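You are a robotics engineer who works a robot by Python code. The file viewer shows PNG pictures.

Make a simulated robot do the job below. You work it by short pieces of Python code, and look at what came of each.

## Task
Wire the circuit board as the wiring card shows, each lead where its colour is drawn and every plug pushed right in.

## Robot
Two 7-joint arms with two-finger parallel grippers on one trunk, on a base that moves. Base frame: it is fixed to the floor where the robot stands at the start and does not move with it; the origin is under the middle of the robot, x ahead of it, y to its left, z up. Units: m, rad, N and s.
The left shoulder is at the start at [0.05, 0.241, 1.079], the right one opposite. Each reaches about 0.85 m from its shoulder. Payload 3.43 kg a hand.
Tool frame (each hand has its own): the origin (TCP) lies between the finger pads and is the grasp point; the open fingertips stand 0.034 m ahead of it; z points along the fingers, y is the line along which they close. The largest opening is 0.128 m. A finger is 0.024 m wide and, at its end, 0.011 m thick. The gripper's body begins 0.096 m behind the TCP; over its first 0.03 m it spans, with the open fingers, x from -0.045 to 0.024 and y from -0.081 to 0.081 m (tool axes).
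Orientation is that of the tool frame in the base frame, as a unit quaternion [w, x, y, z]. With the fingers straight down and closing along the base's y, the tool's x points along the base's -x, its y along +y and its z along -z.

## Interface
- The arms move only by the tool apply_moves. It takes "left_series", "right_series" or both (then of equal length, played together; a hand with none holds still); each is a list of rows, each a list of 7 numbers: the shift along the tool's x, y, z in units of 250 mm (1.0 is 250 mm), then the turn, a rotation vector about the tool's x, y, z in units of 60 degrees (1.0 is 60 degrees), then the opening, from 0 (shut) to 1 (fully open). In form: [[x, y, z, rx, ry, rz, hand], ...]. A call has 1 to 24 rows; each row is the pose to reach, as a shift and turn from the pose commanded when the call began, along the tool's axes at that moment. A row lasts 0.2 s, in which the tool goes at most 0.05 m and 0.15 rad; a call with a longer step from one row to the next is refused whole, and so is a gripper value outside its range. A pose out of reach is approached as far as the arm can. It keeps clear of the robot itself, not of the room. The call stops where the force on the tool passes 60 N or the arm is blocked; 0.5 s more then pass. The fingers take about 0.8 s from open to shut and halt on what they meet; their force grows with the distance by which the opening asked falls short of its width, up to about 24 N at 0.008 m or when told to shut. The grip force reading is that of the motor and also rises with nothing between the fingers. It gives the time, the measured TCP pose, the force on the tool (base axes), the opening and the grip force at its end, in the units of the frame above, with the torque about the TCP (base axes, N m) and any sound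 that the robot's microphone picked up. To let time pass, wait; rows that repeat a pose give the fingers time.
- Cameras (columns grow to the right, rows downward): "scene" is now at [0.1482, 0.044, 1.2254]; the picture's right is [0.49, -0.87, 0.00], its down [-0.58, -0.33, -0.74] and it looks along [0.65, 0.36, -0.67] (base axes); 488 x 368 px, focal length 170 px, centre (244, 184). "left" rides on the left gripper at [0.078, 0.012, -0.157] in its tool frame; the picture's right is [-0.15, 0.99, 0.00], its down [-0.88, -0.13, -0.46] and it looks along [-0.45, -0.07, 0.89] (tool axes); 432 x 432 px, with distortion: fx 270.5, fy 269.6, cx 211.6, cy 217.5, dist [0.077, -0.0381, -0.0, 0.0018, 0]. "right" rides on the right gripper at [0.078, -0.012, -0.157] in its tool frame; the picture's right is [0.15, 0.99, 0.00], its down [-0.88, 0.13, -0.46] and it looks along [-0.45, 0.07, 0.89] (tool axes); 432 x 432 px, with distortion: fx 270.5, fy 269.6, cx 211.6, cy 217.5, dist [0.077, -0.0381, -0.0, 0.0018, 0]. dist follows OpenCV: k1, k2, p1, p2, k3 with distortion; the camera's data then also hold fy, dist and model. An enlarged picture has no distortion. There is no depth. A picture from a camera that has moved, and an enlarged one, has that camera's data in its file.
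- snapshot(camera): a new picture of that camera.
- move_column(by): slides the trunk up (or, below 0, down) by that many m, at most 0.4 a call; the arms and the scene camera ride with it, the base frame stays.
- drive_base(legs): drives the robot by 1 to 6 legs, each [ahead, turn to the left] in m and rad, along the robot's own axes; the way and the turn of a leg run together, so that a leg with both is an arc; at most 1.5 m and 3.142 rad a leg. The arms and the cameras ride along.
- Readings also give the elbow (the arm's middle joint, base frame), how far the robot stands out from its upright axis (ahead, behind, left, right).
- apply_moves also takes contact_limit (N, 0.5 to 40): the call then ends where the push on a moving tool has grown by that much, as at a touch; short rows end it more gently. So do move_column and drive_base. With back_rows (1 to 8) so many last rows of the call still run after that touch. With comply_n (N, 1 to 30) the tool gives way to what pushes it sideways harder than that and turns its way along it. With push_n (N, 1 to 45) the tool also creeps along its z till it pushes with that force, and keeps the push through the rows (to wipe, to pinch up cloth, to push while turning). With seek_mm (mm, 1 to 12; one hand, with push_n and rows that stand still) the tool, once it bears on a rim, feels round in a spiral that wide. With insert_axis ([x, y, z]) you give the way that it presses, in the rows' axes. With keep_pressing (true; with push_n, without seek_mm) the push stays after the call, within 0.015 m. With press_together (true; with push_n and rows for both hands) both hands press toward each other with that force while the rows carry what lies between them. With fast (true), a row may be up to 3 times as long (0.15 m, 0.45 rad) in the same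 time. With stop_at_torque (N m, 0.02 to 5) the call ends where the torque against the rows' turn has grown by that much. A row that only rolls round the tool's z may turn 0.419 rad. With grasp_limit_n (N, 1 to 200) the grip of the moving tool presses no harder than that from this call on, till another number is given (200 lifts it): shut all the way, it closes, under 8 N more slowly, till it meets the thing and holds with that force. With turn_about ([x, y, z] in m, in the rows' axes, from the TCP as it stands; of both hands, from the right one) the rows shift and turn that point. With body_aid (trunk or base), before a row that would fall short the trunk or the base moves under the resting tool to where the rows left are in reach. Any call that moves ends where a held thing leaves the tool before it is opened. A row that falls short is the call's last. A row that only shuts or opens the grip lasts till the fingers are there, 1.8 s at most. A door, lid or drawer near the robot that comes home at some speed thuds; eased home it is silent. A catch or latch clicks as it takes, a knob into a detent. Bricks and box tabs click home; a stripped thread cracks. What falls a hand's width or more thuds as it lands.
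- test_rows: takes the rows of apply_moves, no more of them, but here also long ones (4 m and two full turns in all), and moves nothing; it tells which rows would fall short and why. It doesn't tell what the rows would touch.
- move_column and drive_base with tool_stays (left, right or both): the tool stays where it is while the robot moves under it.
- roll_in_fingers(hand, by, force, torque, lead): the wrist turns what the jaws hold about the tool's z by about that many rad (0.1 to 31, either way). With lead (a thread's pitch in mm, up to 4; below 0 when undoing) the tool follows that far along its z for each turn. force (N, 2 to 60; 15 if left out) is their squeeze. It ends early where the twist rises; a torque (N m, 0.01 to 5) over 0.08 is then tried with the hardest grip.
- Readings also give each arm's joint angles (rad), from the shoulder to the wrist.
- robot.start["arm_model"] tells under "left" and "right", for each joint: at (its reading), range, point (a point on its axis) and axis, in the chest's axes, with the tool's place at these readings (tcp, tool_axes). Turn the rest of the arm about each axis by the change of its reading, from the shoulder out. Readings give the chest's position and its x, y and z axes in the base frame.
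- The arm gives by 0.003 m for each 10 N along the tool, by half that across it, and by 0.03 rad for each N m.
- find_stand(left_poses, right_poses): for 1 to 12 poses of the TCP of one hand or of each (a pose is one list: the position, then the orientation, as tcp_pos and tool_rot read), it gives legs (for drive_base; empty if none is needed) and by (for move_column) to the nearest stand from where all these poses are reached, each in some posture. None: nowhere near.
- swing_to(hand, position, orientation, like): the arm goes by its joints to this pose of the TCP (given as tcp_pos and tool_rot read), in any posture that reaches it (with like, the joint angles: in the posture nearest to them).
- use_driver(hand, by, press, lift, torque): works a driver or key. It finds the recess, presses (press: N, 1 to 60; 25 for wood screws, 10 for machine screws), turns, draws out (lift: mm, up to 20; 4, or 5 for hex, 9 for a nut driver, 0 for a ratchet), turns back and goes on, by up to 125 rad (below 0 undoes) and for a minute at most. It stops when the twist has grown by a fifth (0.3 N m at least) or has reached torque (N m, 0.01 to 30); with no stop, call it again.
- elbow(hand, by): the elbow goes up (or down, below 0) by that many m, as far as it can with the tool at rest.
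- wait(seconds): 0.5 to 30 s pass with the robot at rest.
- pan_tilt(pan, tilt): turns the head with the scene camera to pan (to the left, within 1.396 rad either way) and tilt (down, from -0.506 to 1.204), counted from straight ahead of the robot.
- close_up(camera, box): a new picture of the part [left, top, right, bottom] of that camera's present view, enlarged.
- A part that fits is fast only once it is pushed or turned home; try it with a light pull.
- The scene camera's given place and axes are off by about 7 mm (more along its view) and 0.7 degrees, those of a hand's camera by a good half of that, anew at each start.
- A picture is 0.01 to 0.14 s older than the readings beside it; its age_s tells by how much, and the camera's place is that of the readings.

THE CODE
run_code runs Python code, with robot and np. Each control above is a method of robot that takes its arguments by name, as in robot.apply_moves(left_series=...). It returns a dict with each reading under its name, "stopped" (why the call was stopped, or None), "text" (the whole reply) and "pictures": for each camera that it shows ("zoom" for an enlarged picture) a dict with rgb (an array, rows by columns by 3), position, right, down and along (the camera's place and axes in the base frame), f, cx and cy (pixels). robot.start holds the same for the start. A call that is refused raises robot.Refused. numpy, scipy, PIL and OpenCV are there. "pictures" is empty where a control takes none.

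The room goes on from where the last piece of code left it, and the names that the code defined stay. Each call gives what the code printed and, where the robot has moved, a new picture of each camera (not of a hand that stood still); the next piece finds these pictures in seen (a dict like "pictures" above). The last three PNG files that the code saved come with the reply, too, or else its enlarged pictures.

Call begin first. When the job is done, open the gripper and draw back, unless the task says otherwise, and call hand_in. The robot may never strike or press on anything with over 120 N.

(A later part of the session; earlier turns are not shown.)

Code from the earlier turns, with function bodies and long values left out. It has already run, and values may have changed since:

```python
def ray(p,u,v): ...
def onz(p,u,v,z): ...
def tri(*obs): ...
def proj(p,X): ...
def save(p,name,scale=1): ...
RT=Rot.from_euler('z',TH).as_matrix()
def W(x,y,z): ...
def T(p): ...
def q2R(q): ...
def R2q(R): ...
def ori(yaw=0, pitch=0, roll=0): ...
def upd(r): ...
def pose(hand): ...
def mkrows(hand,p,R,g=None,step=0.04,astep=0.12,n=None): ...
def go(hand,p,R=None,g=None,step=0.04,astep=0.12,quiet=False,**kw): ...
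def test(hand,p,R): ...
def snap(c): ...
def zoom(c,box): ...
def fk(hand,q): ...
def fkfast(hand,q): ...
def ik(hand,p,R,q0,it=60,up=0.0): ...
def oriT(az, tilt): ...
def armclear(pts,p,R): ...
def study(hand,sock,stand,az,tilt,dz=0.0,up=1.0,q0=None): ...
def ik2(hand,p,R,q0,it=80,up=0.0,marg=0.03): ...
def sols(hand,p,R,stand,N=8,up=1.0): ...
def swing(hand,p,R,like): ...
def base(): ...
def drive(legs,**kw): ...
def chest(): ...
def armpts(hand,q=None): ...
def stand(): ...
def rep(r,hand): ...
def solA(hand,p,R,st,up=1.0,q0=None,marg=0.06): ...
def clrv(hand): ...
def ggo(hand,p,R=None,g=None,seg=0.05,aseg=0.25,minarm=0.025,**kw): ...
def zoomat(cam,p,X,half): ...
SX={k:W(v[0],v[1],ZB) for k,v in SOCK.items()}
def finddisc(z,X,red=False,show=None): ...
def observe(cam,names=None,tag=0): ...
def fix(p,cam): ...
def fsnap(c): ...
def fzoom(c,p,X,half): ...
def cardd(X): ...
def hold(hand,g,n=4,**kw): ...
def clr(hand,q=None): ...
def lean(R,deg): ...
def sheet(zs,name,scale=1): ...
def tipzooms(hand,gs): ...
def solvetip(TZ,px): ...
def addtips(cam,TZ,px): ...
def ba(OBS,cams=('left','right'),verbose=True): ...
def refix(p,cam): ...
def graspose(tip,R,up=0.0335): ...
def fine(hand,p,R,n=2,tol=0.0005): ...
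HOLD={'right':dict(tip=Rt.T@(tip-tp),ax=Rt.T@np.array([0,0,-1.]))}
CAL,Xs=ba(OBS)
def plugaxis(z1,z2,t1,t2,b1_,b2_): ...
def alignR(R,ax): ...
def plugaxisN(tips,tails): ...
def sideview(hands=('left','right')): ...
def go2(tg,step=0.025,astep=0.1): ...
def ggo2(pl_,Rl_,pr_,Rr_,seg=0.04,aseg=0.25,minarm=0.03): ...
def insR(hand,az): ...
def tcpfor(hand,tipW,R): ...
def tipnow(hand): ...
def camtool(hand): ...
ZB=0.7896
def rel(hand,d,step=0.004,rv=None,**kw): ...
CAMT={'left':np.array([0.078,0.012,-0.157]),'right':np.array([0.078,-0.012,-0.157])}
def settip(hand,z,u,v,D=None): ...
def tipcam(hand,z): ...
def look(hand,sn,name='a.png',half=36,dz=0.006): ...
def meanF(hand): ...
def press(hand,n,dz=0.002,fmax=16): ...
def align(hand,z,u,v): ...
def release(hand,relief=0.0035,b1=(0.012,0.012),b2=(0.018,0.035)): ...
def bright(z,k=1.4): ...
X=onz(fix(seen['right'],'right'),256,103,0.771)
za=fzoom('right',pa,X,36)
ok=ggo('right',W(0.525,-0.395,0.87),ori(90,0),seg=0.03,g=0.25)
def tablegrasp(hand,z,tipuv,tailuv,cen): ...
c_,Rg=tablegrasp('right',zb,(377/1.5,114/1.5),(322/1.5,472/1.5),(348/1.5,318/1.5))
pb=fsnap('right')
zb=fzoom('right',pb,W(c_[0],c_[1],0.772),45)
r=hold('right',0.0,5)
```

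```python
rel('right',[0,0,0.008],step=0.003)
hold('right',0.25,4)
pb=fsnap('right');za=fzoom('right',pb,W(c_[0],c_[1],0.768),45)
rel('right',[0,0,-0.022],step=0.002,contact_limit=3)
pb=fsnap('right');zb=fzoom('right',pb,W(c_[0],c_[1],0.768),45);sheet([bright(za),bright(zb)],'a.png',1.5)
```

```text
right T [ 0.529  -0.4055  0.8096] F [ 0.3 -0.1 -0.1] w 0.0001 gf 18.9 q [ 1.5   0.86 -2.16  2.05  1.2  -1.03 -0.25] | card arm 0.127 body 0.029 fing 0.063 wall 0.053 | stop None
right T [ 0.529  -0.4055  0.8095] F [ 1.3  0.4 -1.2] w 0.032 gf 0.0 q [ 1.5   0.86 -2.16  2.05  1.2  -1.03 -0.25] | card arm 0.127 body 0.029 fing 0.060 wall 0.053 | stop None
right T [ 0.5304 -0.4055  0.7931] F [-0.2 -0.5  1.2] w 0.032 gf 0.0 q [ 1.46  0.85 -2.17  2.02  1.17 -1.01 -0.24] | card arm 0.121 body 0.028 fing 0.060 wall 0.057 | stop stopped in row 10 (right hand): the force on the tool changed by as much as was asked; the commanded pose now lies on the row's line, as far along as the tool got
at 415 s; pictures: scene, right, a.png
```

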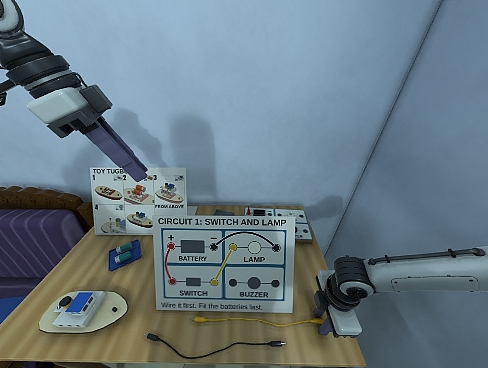

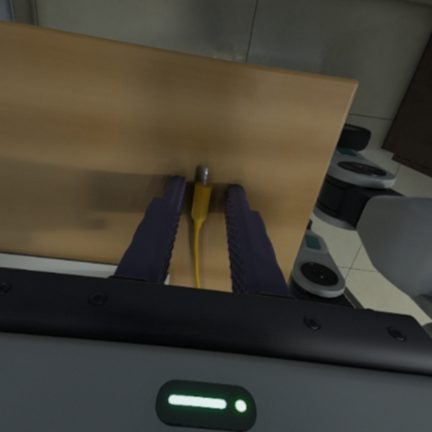

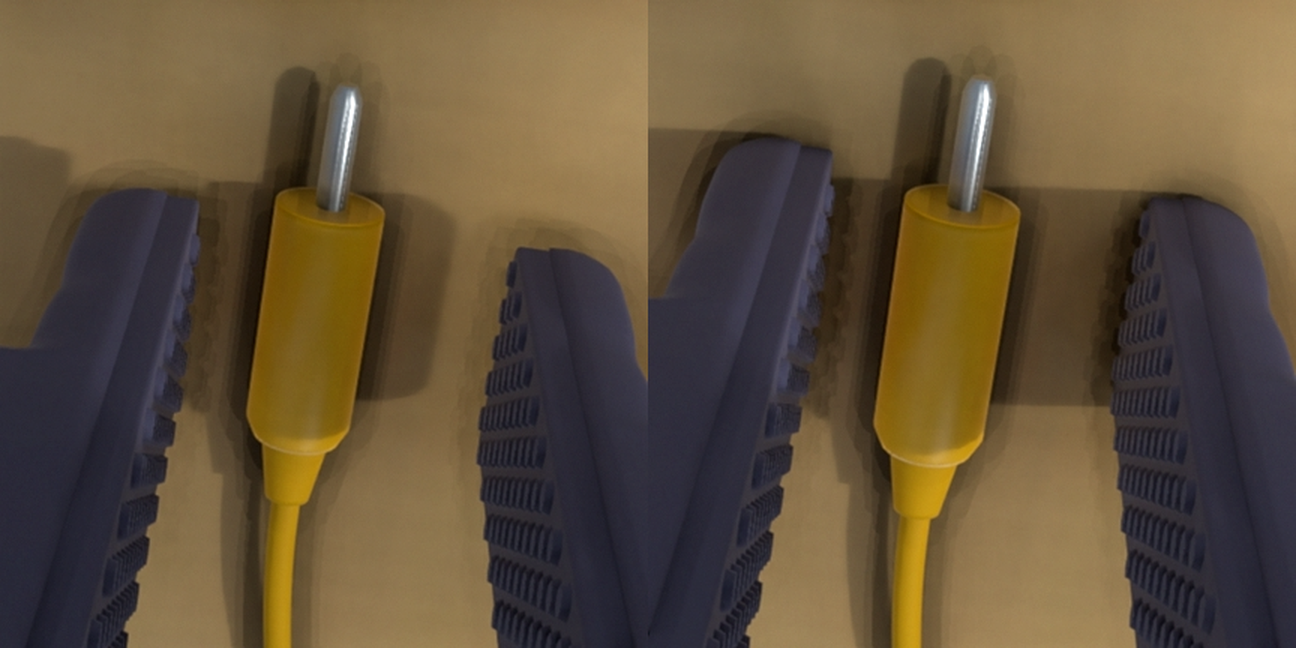

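```python
rel('right',W(0.0015,0,0.001),step=0.002)
hold('right',0.13,3);r=hold('right',0.0,5)
assert 0.008<r['right_width']<0.0125
ok=ggo('right',W(0.51,-0.39,0.89),Rg,seg=0.03)
ok=ok and ggo('right',W(0.51,-0.27,1.0),ori(90,0),seg=0.03)
ok=ok and ggo('right',W(0.52,-0.17,1.13),lean(ori(92,0),5),seg=0.04)
ok=ok and ggo('right',W(0.51,-0.17,1.30),lean(ori(92,0),15),seg=0.03)
ok=ok and ggo('left',W(0.53,0.03,1.05),ori(-85,25),g=0.4)
upd(robot.wait(seconds=3))
```

```text
right T [ 0.5318 -0.4054  0.7973] F [-1.4  0.9 -0.1] w 0.032 gf 0.0 q [ 1.47  0.85 -2.16  2.02  1.18 -1.02 -0.25] | card arm 0.120 body 0.028 fing 0.059 wall 0.057 | stop None
right T [ 0.5318 -0.4055  0.7974] F [-0.3 -0.4  0.4] w 0.0169 gf 0.0 q [ 1.47  0.85 -2.16  2.02  1.18 -1.02 -0.25] | card arm 0.120 body 0.028 fing 0.060 wall 0.057 | stop None
right T [ 0.5318 -0.4055  0.7973] F [ 0.4 -0.6  0.2] w 0.0102 gf 24.0 q [ 1.47  0.85 -2.16  2.02  1.18 -1.02 -0.25] | card arm 0.120 body 0.028 fing 0.060 wall 0.057 | stop None
right T [ 0.5106 -0.3887  0.8895] F [ 0.6  0.6 -0.1] w 0.0102 gf 24.1 q [ 1.66  0.92 -2.08  2.26  1.33 -1.19 -0.18] | card arm 0.176 body 0.064 fing 0.084 wall 0.041 | stop None
right T [ 0.5094 -0.2732  1.0016] F [-0.2  0.2  0.7] w 0.0102 gf 23.9 q [ 1.83  0.55 -1.8   2.19  1.69 -1.36  0.03] | card arm 0.238 body 0.120 fing 0.128 wall 0.130 | stop None
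right T [ 0.5209 -0.1695  1.1316] F [-0.8  0.5  0. ] w 0.0102 gf 24.3 q [ 2.05  0.22 -1.57  1.89  1.96 -1.53  0.05] | card arm 0.345 body 0.226 fing 0.179 wall 0.228 | stop None
right T [ 0.5115 -0.1708  1.2998] F [ 0.1  1.1 -0.3] w 0.0102 gf 23.9 q [ 2.33  0.18 -1.37  1.64  2.1  -1.8  -0.04] | card arm 0.434 body 0.408 fing 0.296 wall 0.241 | stop None
left T [0.53   0.0295 1.05  ] F [-0.3 -0.   0.3] w 0.0513 gf 0.1 q [ 2.16  1.29 -2.11  2.25  1.97 -1.14 -0.64] | card arm 0.251 body 0.127 fing 0.115 wall 0.830 | stop None
at 447 s; pictures: scene, right, left
```

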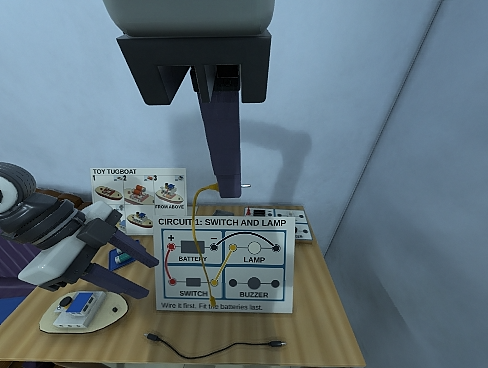

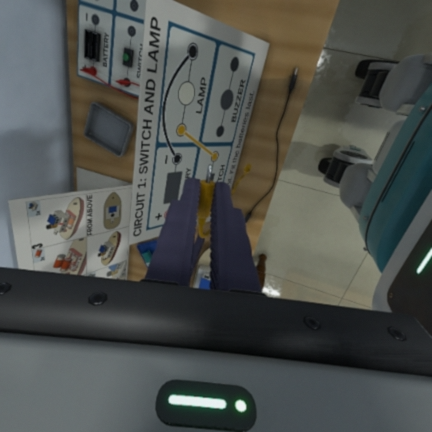

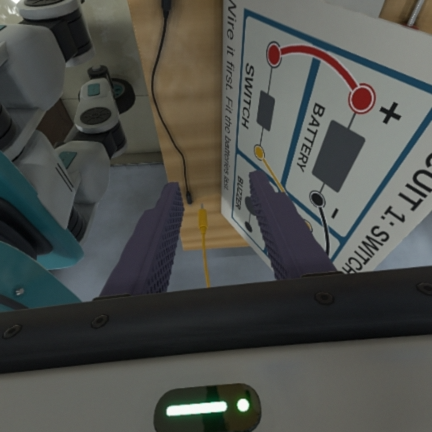

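```python
X,e=tri((fix(seen['left'],'left'),203,218),(fix(seen['right'],'right'),247,170));print(T(X),e)
def hangviews(hand,X):
    sg=1 if hand=='left' else -1;oth='right' if hand=='left' else 'left'
    ggo(hand,X+W(0,0.075*sg,0.085),ori(-88*sg,24))
    p=fsnap(hand);za=fzoom(hand,p,X,36)
    ggo(hand,X+W(0,0.075*sg,0.01),ori(-88*sg,35))
    p=fsnap(hand);zb=fzoom(hand,p,X,36)
    p=fsnap(oth);zc=fzoom(oth,p,X,24)
    sheet([bright(za,1.3),bright(zb,1.3),bright(zc,1.3)],'a.png');return za,zb,zc
za,zb,zc=hangviews('left',X)
```

```text
[ 0.5164 -0.1077  0.9485] [0.0001, 0.0001]
left T [ 0.5157 -0.0317  1.0352] F [ 0.5  0.2 -0.7] w 0.0513 gf 0.1 q [ 2.13  1.08 -2.12  2.32  1.91 -0.98 -0.46] | card arm 0.244 body 0.124 fing 0.120 wall 0.764 | stop None
left T [ 0.5176 -0.0332  0.9577] F [-0.7 -0.4  0.1] w 0.0513 gf 0.1 q [ 1.84  1.19 -2.18  2.27  1.81 -0.71 -0.7 ] | card arm 0.180 body 0.076 fing 0.081 wall 0.801 | stop None
at 451 s; pictures: scene, left, a.png
```

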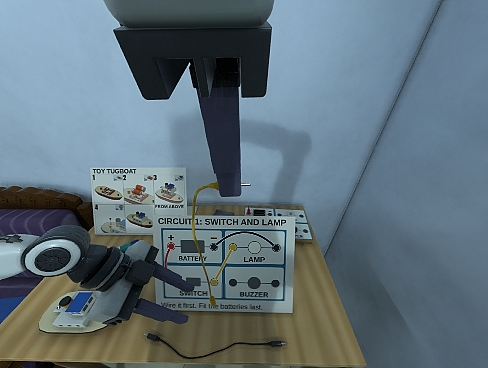

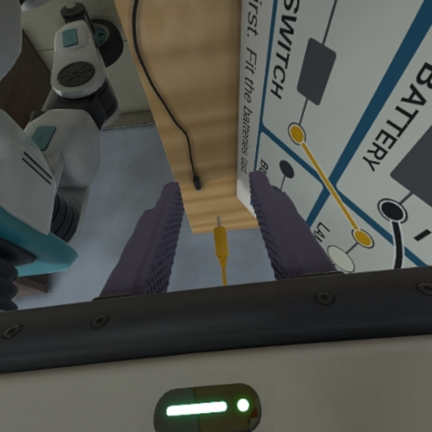

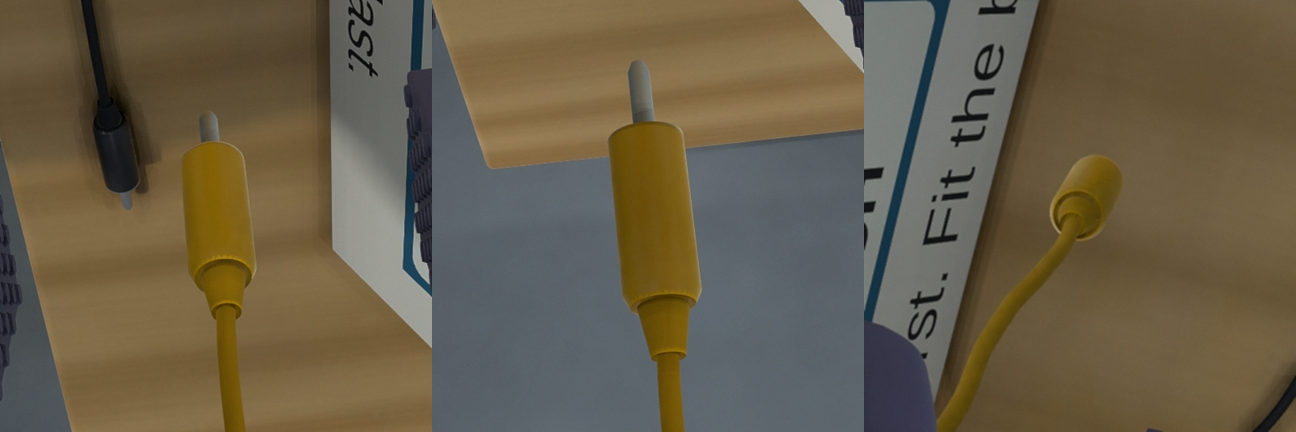

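```python
tip,ax=plugaxisN([(za,208,112.5),(zb,206,60.5)],[(za,227,311),(zb,237,357)])
print('top view face',proj(zc,tip-0.015*ax),'tail',proj(zc,tip-0.05*ax))
def approach(hand,tip,ax,alpha=28,up=0.0345):
    sg=1 if hand=='left' else -1;oth='right' if hand=='left' else 'left'
    R=alignR(ori(-88*sg,alpha),ax);pg=tip-up*ax-0.024*R[:,2]
    print('body clr',armclear(np.array([[0,0,2.]]*7),T(pg),RT.T@R)[1])
    ggo(hand,pg+W(0,0.045*sg,0),R,g=0.3)
    go(hand,pg,R,step=0.008)
    upd(robot.wait(seconds=1))
    p=fsnap(hand);z2=fzoom(hand,p,tip-0.025*ax,40);print('pred',proj(z2,tip)*1.5,proj(z2,tip-0.05*ax)*1.5)
    p=fsnap(oth);z3=fzoom(oth,p,tip-0.025*ax,24);print('pred top',proj(z3,tip)*1.5,proj(z3,tip-0.05*ax)*1.5)
    tp,Rt=pose(hand);print('tip in tool',Rt.T@(tip-tp))
    sheet([bright(z2,1.3),bright(z3,1.3)],'a.png',1.5);return z2,z3
z2,z3=approach('left',tip,ax)
```

```text
tip [ 0.5168 -0.11    0.9204] [0.0001, 0.0001] tail [ 0.5167 -0.1095  0.97  ] [0.0002, 0.0002] L 0.0496 ax [ 0.0014 -0.0101 -0.9999]
top view face [226.7048 191.7151] tail [202.5267 234.3644]
body clr 0.09018237947176184
left T [ 0.5157 -0.0527  0.9753] F [ 0.1 -0.4  0.2] w 0.038 gf 0.1 q [ 1.92  1.05 -2.15  2.31  1.73 -0.79 -0.43] | card arm 0.198 body 0.090 fing 0.097 wall 0.760 | stop None
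left T [ 0.5163 -0.0989  0.9771] F [ 0.3  0.3 -0.5] w 0.038 gf 0.1 q [ 1.88  0.87 -2.1   2.29  1.66 -0.74 -0.24] | card arm 0.198 body 0.090 fing 0.097 wall 0.713 | stop None
pred [303.1283 129.6208] [339.8832 540.7992]
pred top [353.3517 274.4375] [302.7538 363.5803]
tip in tool [0.0171 0.0004 0.0554]
at 454 s; pictures: scene, left, a.png
```

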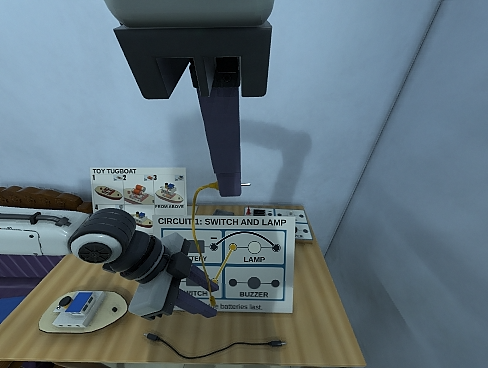

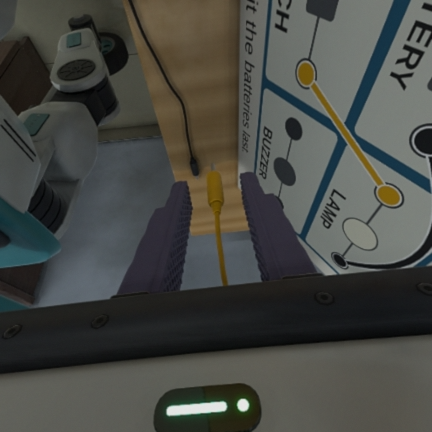

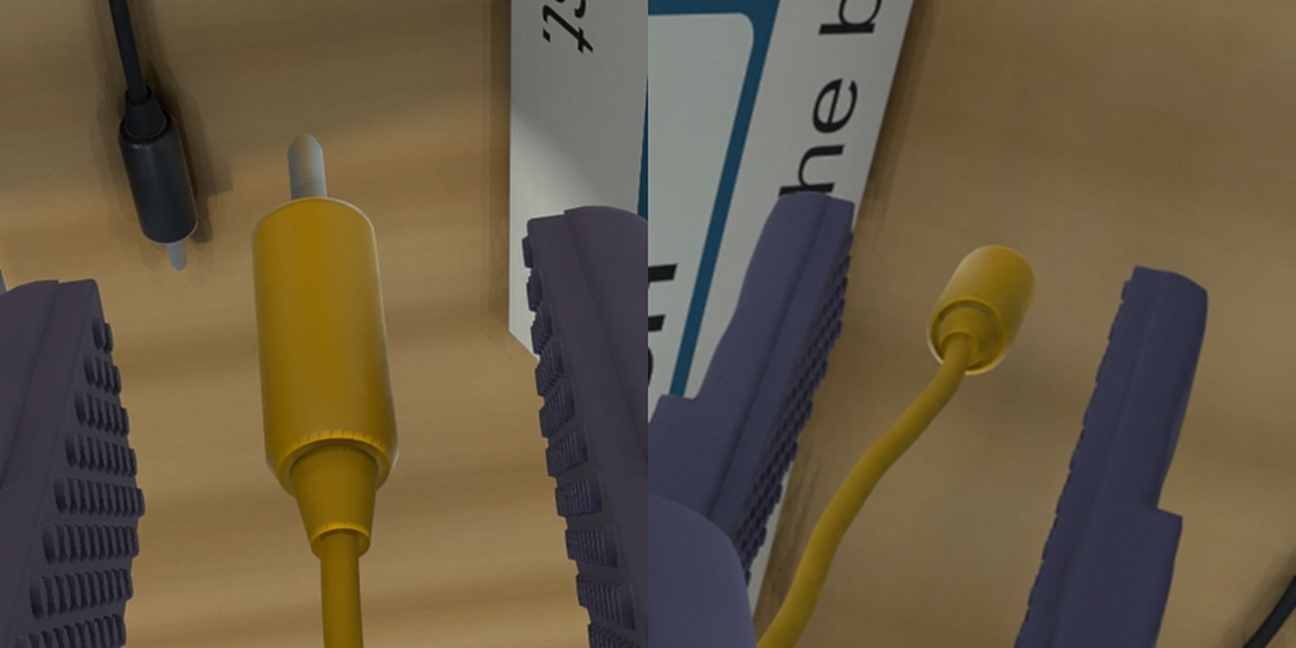

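```python
def closeon(hand,tip,ax):
    hold(hand,0.13,3);r=hold(hand,0.0,5);assert 0.008<r[hand+'_width']<0.0125
    tp,Rt=pose(hand);HOLD[hand]=dict(tip=Rt.T@(tip-tp),ax=Rt.T@ax);print(HOLD[hand])
    p=fsnap(hand);z=fzoom(hand,p,tip-0.025*ax,40);print('pred',proj(z,tip)*1.5,proj(z,tip-0.05*ax)*1.5);return z
zh=closeon('left',tip,ax);save(bright(zh,1.3),'a.png',1.5);ZH={'left':zh}
ok=ggo('right',W(0.52,-0.24,1.13),ori(90,18),seg=0.04)
ok=ok and ggo('left',W(0.51,-0.05,1.25),ori(-85,12),seg=0.04)
ok=ok and ggo('right',W(0.51,-0.16,1.04),ori(88,45),seg=0.04)
```

```text
left T [ 0.5162 -0.0986  0.9772] F [ 1.1 -0.3 -0.2] w 0.017 gf 0.1 q [ 1.88  0.88 -2.1   2.29  1.66 -0.74 -0.24] | card arm 0.198 body 0.090 fing 0.106 wall 0.714 | stop None
left T [ 0.5162 -0.0986  0.9772] F [ 0.1  0.3 -0.3] w 0.0103 gf 23.5 q [ 1.88  0.88 -2.1   2.29  1.66 -0.74 -0.24] | card arm 0.198 body 0.090 fing 0.109 wall 0.714 | stop None
{'tip': array([0.0171, 0.0004, 0.0554]), 'ax': array([0.4689, 0.0046, 0.8832])}
pred [303.1281 129.8968] [339.8831 541.0578]
right T [ 0.5208 -0.2386  1.1302] F [-0.9 -0.8 -0.4] w 0.0102 gf 23.9 q [ 1.88  0.69 -1.47  2.13  1.97 -1.39 -0.1 ] | card arm 0.323 body 0.202 fing 0.180 wall 0.096 | stop None
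left T [ 0.5106 -0.0513  1.2499] F [ 0.8  0.1 -0.3] w 0.0103 gf 23.8 q [ 2.43  0.78 -1.72  1.95  2.37 -1.58 -0.28] | card arm 0.439 body 0.324 fing 0.258 wall 0.697 | stop None
right T [ 0.511  -0.1606  1.0398] F [ 0.  -0.4  0.2] w 0.0102 gf 24.5 q [ 1.49  0.78 -1.58  2.29  1.5  -0.78 -0.03] | card arm 0.219 body 0.115 fing 0.145 wall 0.075 | stop None
at 471 s; pictures: scene, right, left, a.png
```

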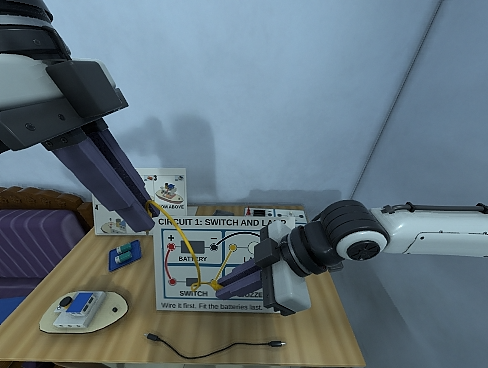

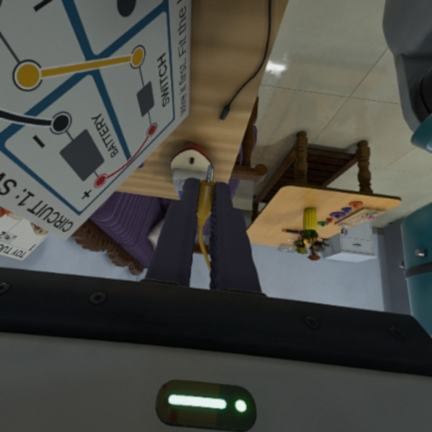

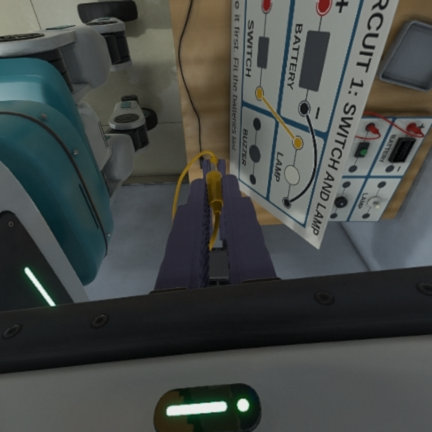

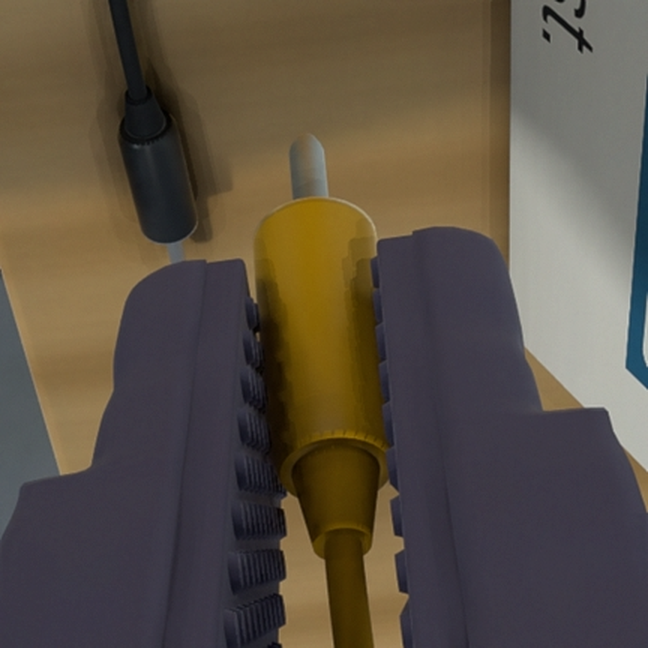

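```python
settip('left',ZH['left'],306/1.5,138/1.5)
ggo('right',W(0.51,-0.135,1.015),ori(88,48),seg=0.02)
hold('right',0.15,3);hold('right',0.4,3)
ggo('right',W(0.51,-0.20,1.02),ori(88,30),seg=0.03)
upd(robot.wait(seconds=4))
```

```text
D 0.146225328579126
right T [ 0.5116 -0.1338  1.0139] F [-0.4 -0.1  0. ] w 0.0102 gf 24.1 q [ 1.4   0.71 -1.62  2.24  1.36 -0.69  0.  ] | card arm 0.196 body 0.099 fing 0.133 wall 0.092 | stop None
right T [ 0.5116 -0.1338  1.0137] F [0.2 0.5 0. ] w 0.019 gf 0.0 q [ 1.4   0.71 -1.62  2.24  1.36 -0.69  0.  ] | card arm 0.196 body 0.099 fing 0.129 wall 0.092 | stop None
right T [ 0.5116 -0.1339  1.0137] F [ 0.3  0.5 -0.7] w 0.051 gf 0.1 q [ 1.4   0.71 -1.62  2.24  1.36 -0.69  0.  ] | card arm 0.196 body 0.099 fing 0.115 wall 0.092 | stop None
right T [ 0.5095 -0.1989  1.0216] F [-1.2  0.5 -0.5] w 0.051 gf 0.1 q [ 1.6   0.73 -1.62  2.27  1.57 -1.02  0.01] | card arm 0.231 body 0.116 fing 0.118 wall 0.086 | stop None
at 481 s; pictures: scene, right
```

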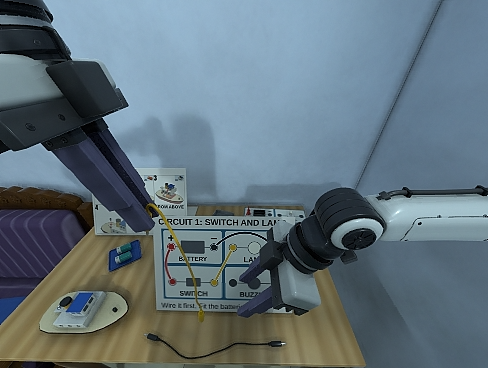

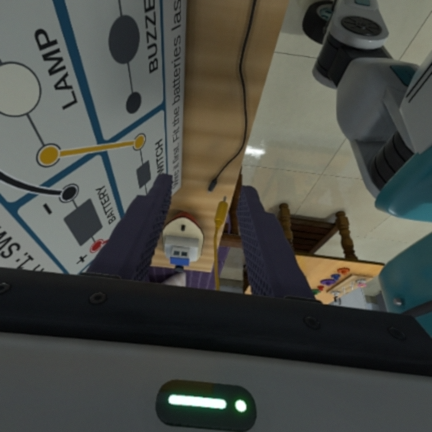

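```python
def settip(hand,z,u,v):
    o,d=ray(z,u,v);Rc=np.array([z['right'],z['down'],z['along']]).T
    D=np.linalg.norm(HOLD[hand]['tip']-CAMT[hand])-CAL[hand][2]
    HOLD[hand]['cam']=Rc.T@d*D;print('D',D)
settip('left',ZH['left'],306/1.5,138/1.5)
X,e=tri((fix(seen['right'],'right'),222,211),(seen['scene'],203.5,319));print(T(X),e)
za,zb,zc=hangviews('right',X)
```

```text
D 0.22225101741408892
[ 0.4869 -0.0933  0.9427] [0.0002, 0.0002]
right T [ 0.4887 -0.1685  1.0268] F [ 0.2  1.1 -0.8] w 0.051 gf 0.0 q [ 1.66  0.54 -1.62  2.26  1.54 -1.1   0.2 ] | card arm 0.255 body 0.141 fing 0.139 wall 0.135 | stop None
right T [ 0.488  -0.1695  0.9528] F [ 0.6 -0.2 -0.4] w 0.051 gf 0.1 q [ 1.42  0.68 -1.76  2.28  1.22 -0.83  0.13] | card arm 0.202 body 0.099 fing 0.104 wall 0.099 | stop None
at 484 s; pictures: scene, right, a.png
```

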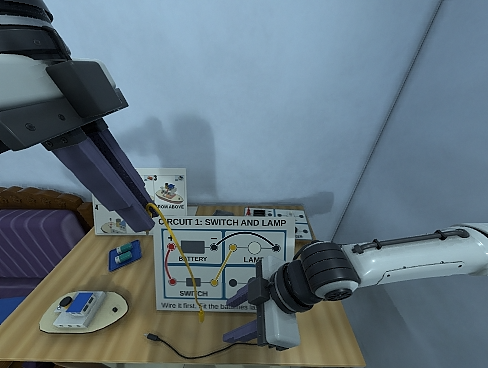

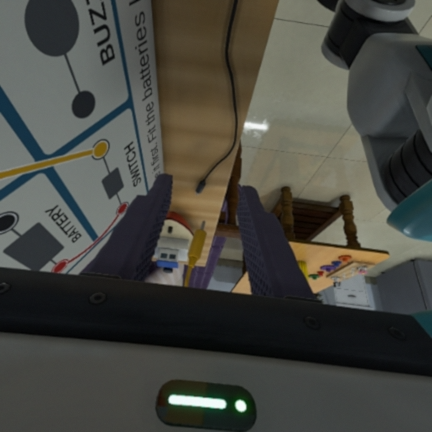

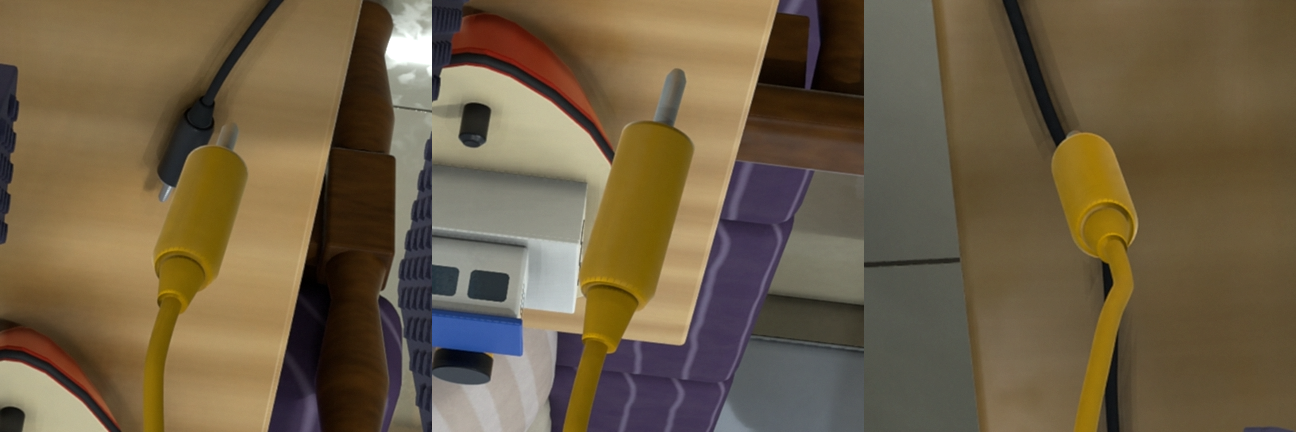

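```python
tip,ax=plugaxisN([(za,232,125),(zb,247,69.5)],[(za,171,302),(zb,166,344)])
tip,ax=plugaxisN([(za,232,125),(zb,247,69.5),(zc,211,136)],[(za,171,302),(zb,166,344),(zc,248,245)])
z2,z3=approach('right',tip,ax)
```

```text
tip [ 0.4849 -0.0861  0.9125] [0.0006, 0.0006] tail [ 0.4922 -0.0922  0.963 ] [0.0005, 0.0005] L 0.0514 ax [-0.1434  0.1192 -0.9825]
tip [ 0.4854 -0.0887  0.9143] [0.0006, 0.0011, 0.0009] tail [ 0.4927 -0.0924  0.9631] [0.0001, 0.0009, 0.0009] L 0.0494 ax [-0.1475  0.0759 -0.9861]
body clr 0.08890809948750053
right T [ 0.4939 -0.1494  0.968 ] F [-0.8 -0.3  0.5] w 0.0378 gf 0.0 q [ 1.47  0.58 -1.7   2.14  1.53 -0.89  0.04] | card arm 0.182 body 0.089 fing 0.116 wall 0.126 | stop None
right T [ 0.4933 -0.1034  0.969 ] F [ 0.1 -0.4  0.2] w 0.0378 gf 0.0 q [ 1.5   0.41 -1.71  2.05  1.52 -0.88  0.12] | card arm 0.183 body 0.090 fing 0.117 wall 0.173 | stop None
pred [349.6895 135.9672] [300.704  539.7986]
pred top [295.1899 242.8112] [351.5517 409.7543]
tip in tool [ 0.0166 -0.0004  0.0547]
at 488 s; pictures: scene, right, a.png
```

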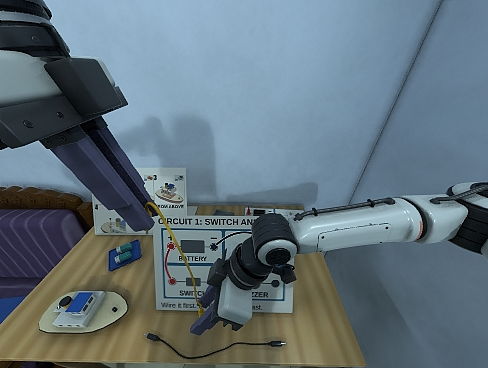

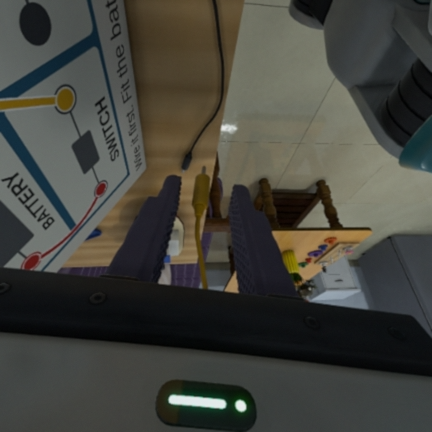

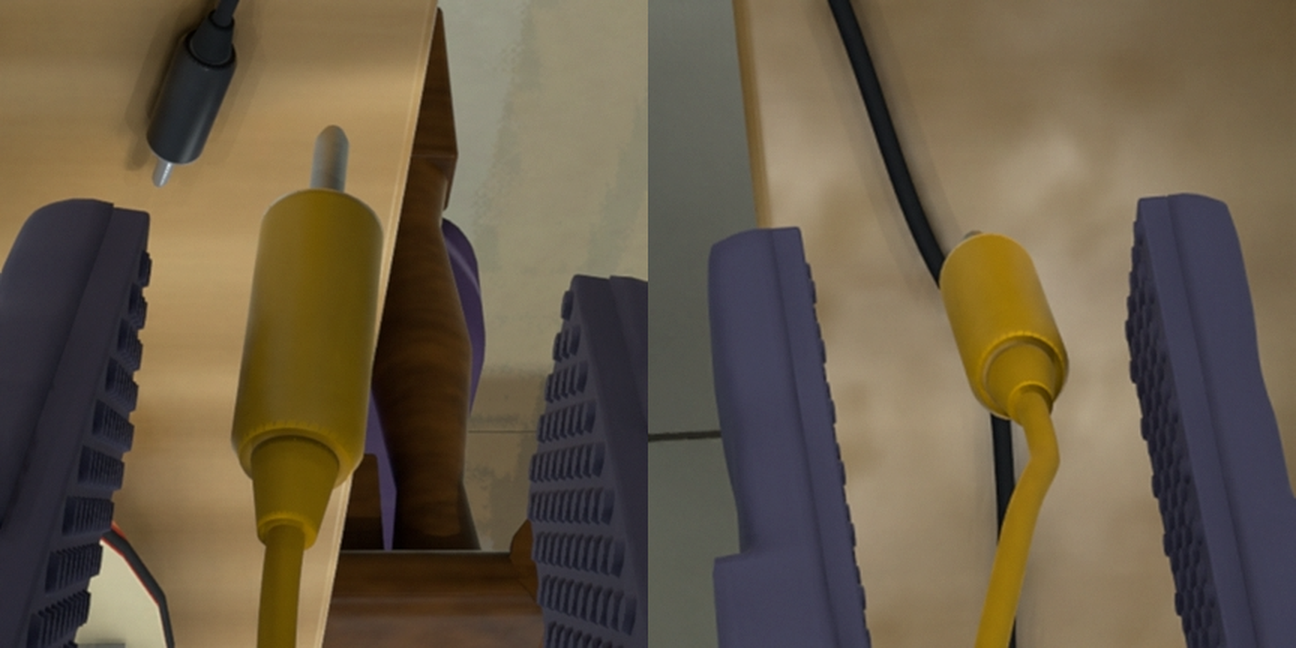

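```python
rel('right',W(0.0015,0,0),step=0.002)
zh=closeon('right',tip+W(0.0015,0,0),ax);ZH['right']=zh
ok=ggo('right',W(0.54,-0.18,1.10),ori(86,30),seg=0.04)
ok=ok and ggo2(W(0.56,-0.05,1.25),ori(-88,35),W(0.56,-0.20,1.25),ori(85,30))
SV=sideview();sheet([bright(zh,1.3)]+SV,'a.png',1.1)
```

```text
right T [ 0.4937 -0.1044  0.9689] F [ 0.2 -0.5  0.2] w 0.0378 gf 0.0 q [ 1.49  0.41 -1.71  2.05  1.52 -0.88  0.11] | card arm 0.182 body 0.088 fing 0.116 wall 0.172 | stop None
right T [ 0.4937 -0.1044  0.9689] F [-0.5  0.3  0.2] w 0.017 gf 0.1 q [ 1.49  0.41 -1.71  2.05  1.52 -0.88  0.11] | card arm 0.182 body 0.088 fing 0.126 wall 0.172 | stop None
right T [ 0.4937 -0.1044  0.9689] F [-0.2 -0.5  0.6] w 0.0107 gf 23.8 q [ 1.49  0.41 -1.71  2.05  1.52 -0.88  0.11] | card arm 0.182 body 0.088 fing 0.129 wall 0.172 | stop None
{'tip': array([ 0.0159, -0.0011,  0.0549]), 'ax': array([ 0.4656, -0.0011,  0.885 ])}
pred [348.7633 137.9081] [301.2813 543.9161]
right T [ 0.539  -0.1792  1.1022] F [-0.7 -0.  -0.1] w 0.0107 gf 24.3 q [ 1.75  0.65 -1.5   2.13  1.79 -1.12 -0.01] | card arm 0.277 body 0.157 fing 0.149 wall 0.105 | stop None
left T [ 0.5591 -0.0503  1.2508] F [-0.4  0.3  0. ] w 0.0103 gf 24.0 q [ 2.24  0.99 -1.68  1.9   2.4  -1.36 -0.56] | card arm 0.390 body 0.288 fing 0.228 wall 0.785 | stop None
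right T [ 0.56   -0.1994  1.2508] F [-0.4  0.6  0.6] w 0.0107 gf 23.3 q [ 1.96  0.61 -1.3   1.84  2.1  -1.43 -0.12] | card arm 0.381 body 0.294 fing 0.226 wall 0.116 | stop None
left tip [274. 263.] tail [217. 142.] corners [array([271., 214.]), array([215., 251.]), array([301., 150.]), array([249., 185.])]
right tip [245. 255.] tail [252. 133.] corners [array([207., 148.]), array([270., 180.]), array([195., 211.]), array([265., 245.])]
at 498 s; pictures: scene, right, left, a.png
```

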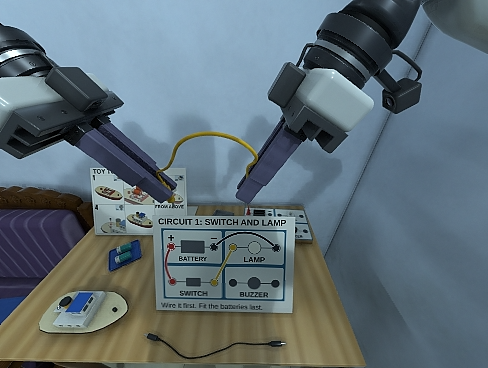

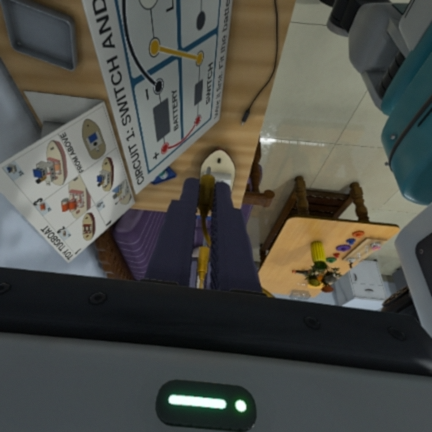

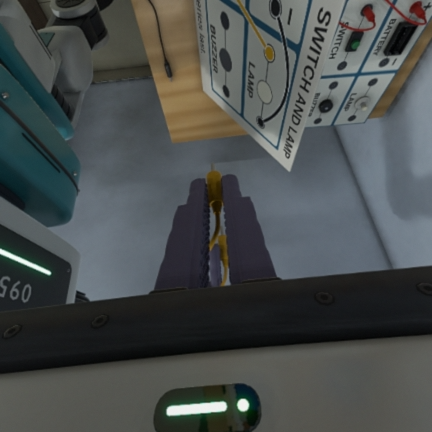

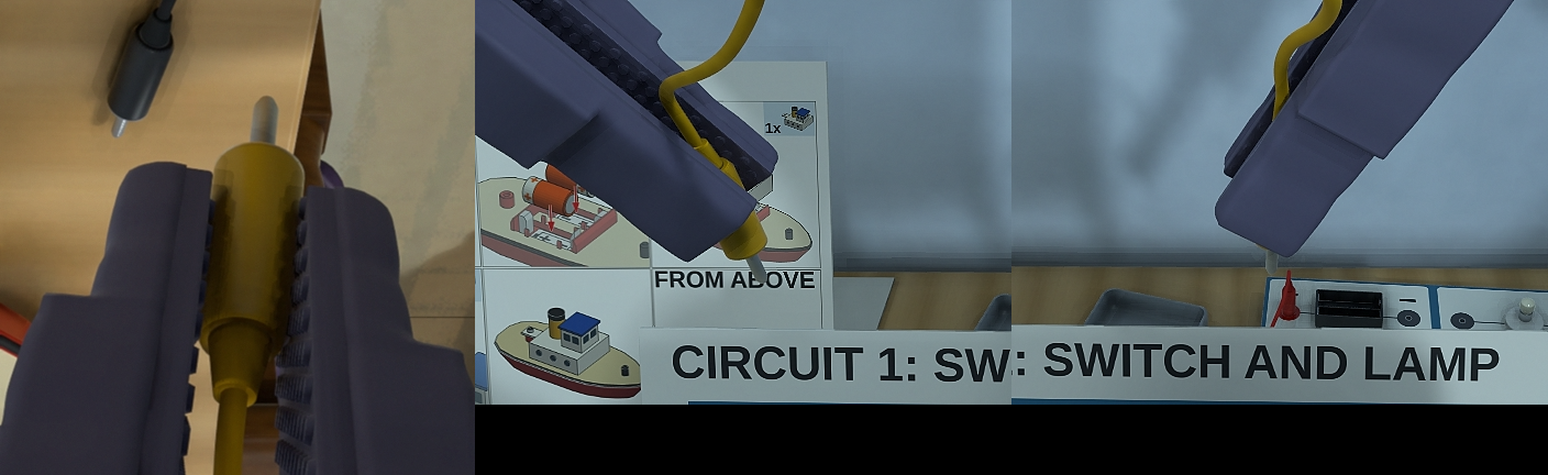

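```python
settip('right',ZH['right'],267/1.1,101/1.1)
drive([[0.135,0]]);drive([[0,np.radians(-6)]]);print(stand())
Rl=insR('left',-85);Rr=insR('right',55)
ok=ggo2(W(0.86,-0.17,1.2),Rl,W(0.88,-0.33,1.2),Rr)
ok=ok and ggo2(W(0.87,-0.19,1.06),Rl,tcpfor('right',SX['lampL']+[0,0,0.16],Rr),Rr)
ok=ok and ggo2(W(0.87,-0.20,0.98),Rl,tcpfor('right',SX['lampL']+[0,0,0.04],Rr),Rr,seg=0.025)
z=look('right','lampL',half=60,dz=0.02)
pl=fsnap('left');save(bright(fzoom('left',pl,SX['lampL']+[0,0,0.04],70)),'b.png',1.6)
```

```text
D 0.22495728191807904
base (np.float64(0.3173), np.float64(-0.1796), np.float64(-0.24), 1.2318) None []
base (np.float64(0.3175), np.float64(-0.181), np.float64(-5.63), 1.2318) None []
(np.float64(0.31782932504536804), np.float64(-0.1820290365332021), np.float64(-5.808416130914316), np.float64(1.2318))
left T [ 0.8603 -0.1698  1.199 ] F [-0.6  0.8 -0.4] w 0.0103 gf 23.9 q [ 2.07  0.51 -1.8   1.33  2.26 -1.29 -0.6 ] | card arm 0.268 body 0.245 fing 0.191 wall 0.639 | stop None
right T [ 0.8814 -0.3289  1.1996] F [-0.8 -0.4 -0.1] w 0.0107 gf 24.1 q [ 1.86  0.53 -1.45  1.31  1.86 -1.42 -0.23] | card arm 0.322 body 0.246 fing 0.210 wall 0.107 | stop None
left T [ 0.8704 -0.1895  1.0626] F [-0.3  0.4 -0.2] w 0.0103 gf 24.5 q [ 1.84  0.5  -1.87  1.42  2.11 -1.04 -0.61] | card arm 0.212 body 0.117 fing 0.146 wall 0.620 | stop None
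right T [ 0.9341 -0.3615  1.004 ] F [-0.4 -0.  -0.2] w 0.0107 gf 24.1 q [ 1.53  0.52 -1.55  1.18  1.75 -1.12 -0.46] | card arm 0.209 body 0.117 fing 0.202 wall 0.108 | stop None
left T [ 0.8702 -0.2     0.9788] F [-0.1 -0.   0.3] w 0.0103 gf 23.7 q [ 1.71  0.45 -1.93  1.4   2.04 -0.88 -0.62] | card arm 0.156 body 0.060 fing 0.146 wall 0.609 | stop None
right T [ 0.9337 -0.3643  0.885 ] F [ 0.2  0.1 -0.2] w 0.0107 gf 23.6 q [ 1.34  0.48 -1.61  1.07  1.71 -0.92 -0.56] | card arm 0.146 body 0.103 fing 0.237 wall 0.121 | stop None
pred sock [444. 318.] tip [417. 529.] foot [444. 306.] tipT [ 0.9406 -0.3554  0.8288]
at 518 s; pictures: scene, right, left, a.png, b.png
```

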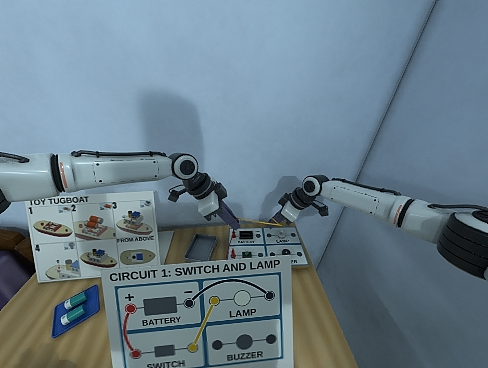

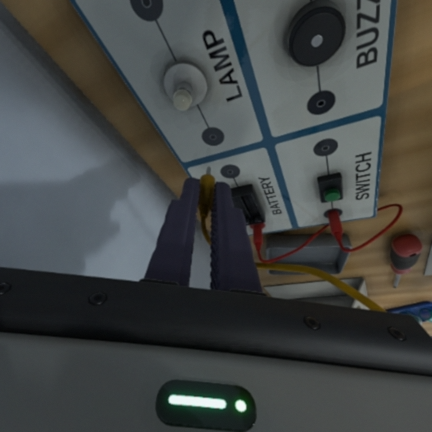

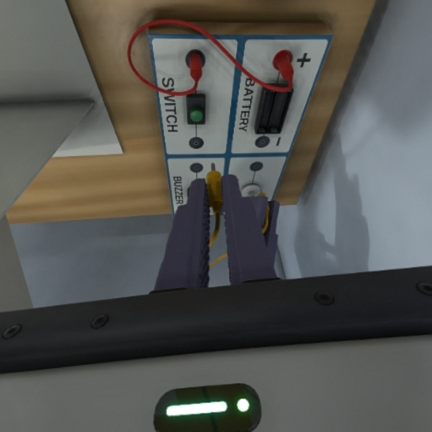

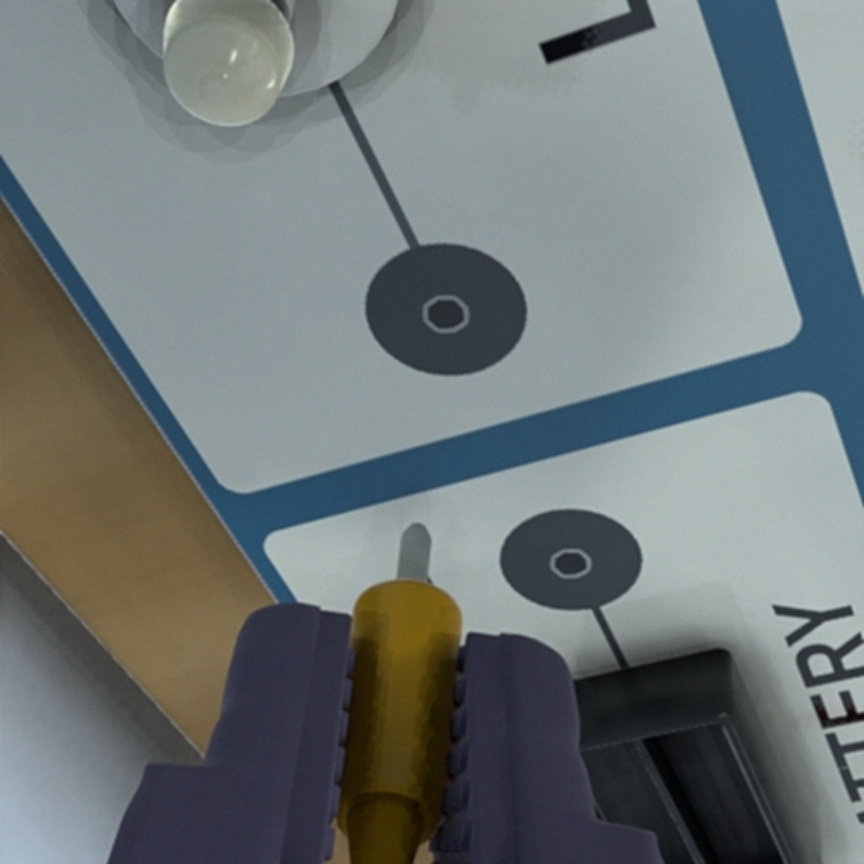

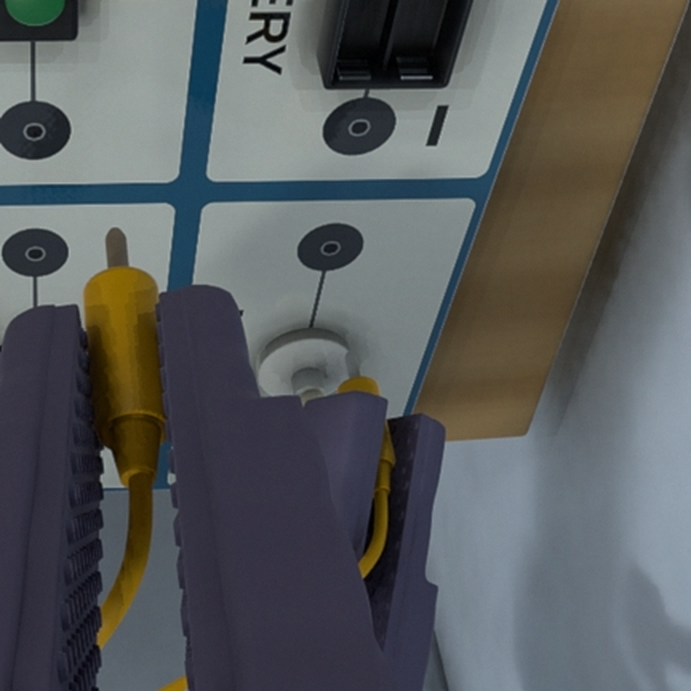

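```python
ggo('left',W(0.87,-0.225,0.96),Rl,seg=0.03)
t=tipcam('right',z);sk=onz(z,446/2,314/2,ZB)
rel('right',sk+[0,0,0.005]-t,step=0.005)
z=look('right','lampL')
pl=fsnap('left');zl=fzoom('left',pl,SX['lampL']+[0,0,0.01],30);save(bright(zl),'b.png',1.6)
```

```text
OFF by 0.0041 0.006
left T [ 0.872  -0.2264  0.9633] F [ 0.  -0.3  0.4] w 0.0103 gf 23.9 q [ 1.68  0.38 -1.95  1.34  2.05 -0.84 -0.62] | card arm 0.145 body 0.058 fing 0.151 wall 0.587 | stop None
right T [ 0.935  -0.3637  0.8516] F [ 0.3 -0.3  0.3] w 0.0107 gf 24.1 q [ 1.27  0.44 -1.6   1.    1.7  -0.87 -0.62] | card arm 0.132 body 0.112 fing 0.252 wall 0.133 | stop None
pred sock [442. 362.] tip [432. 431.] foot [439. 370.] tipT [ 0.9419 -0.3533  0.7956]
at 521 s; pictures: scene, right, left, a.png, b.png
```

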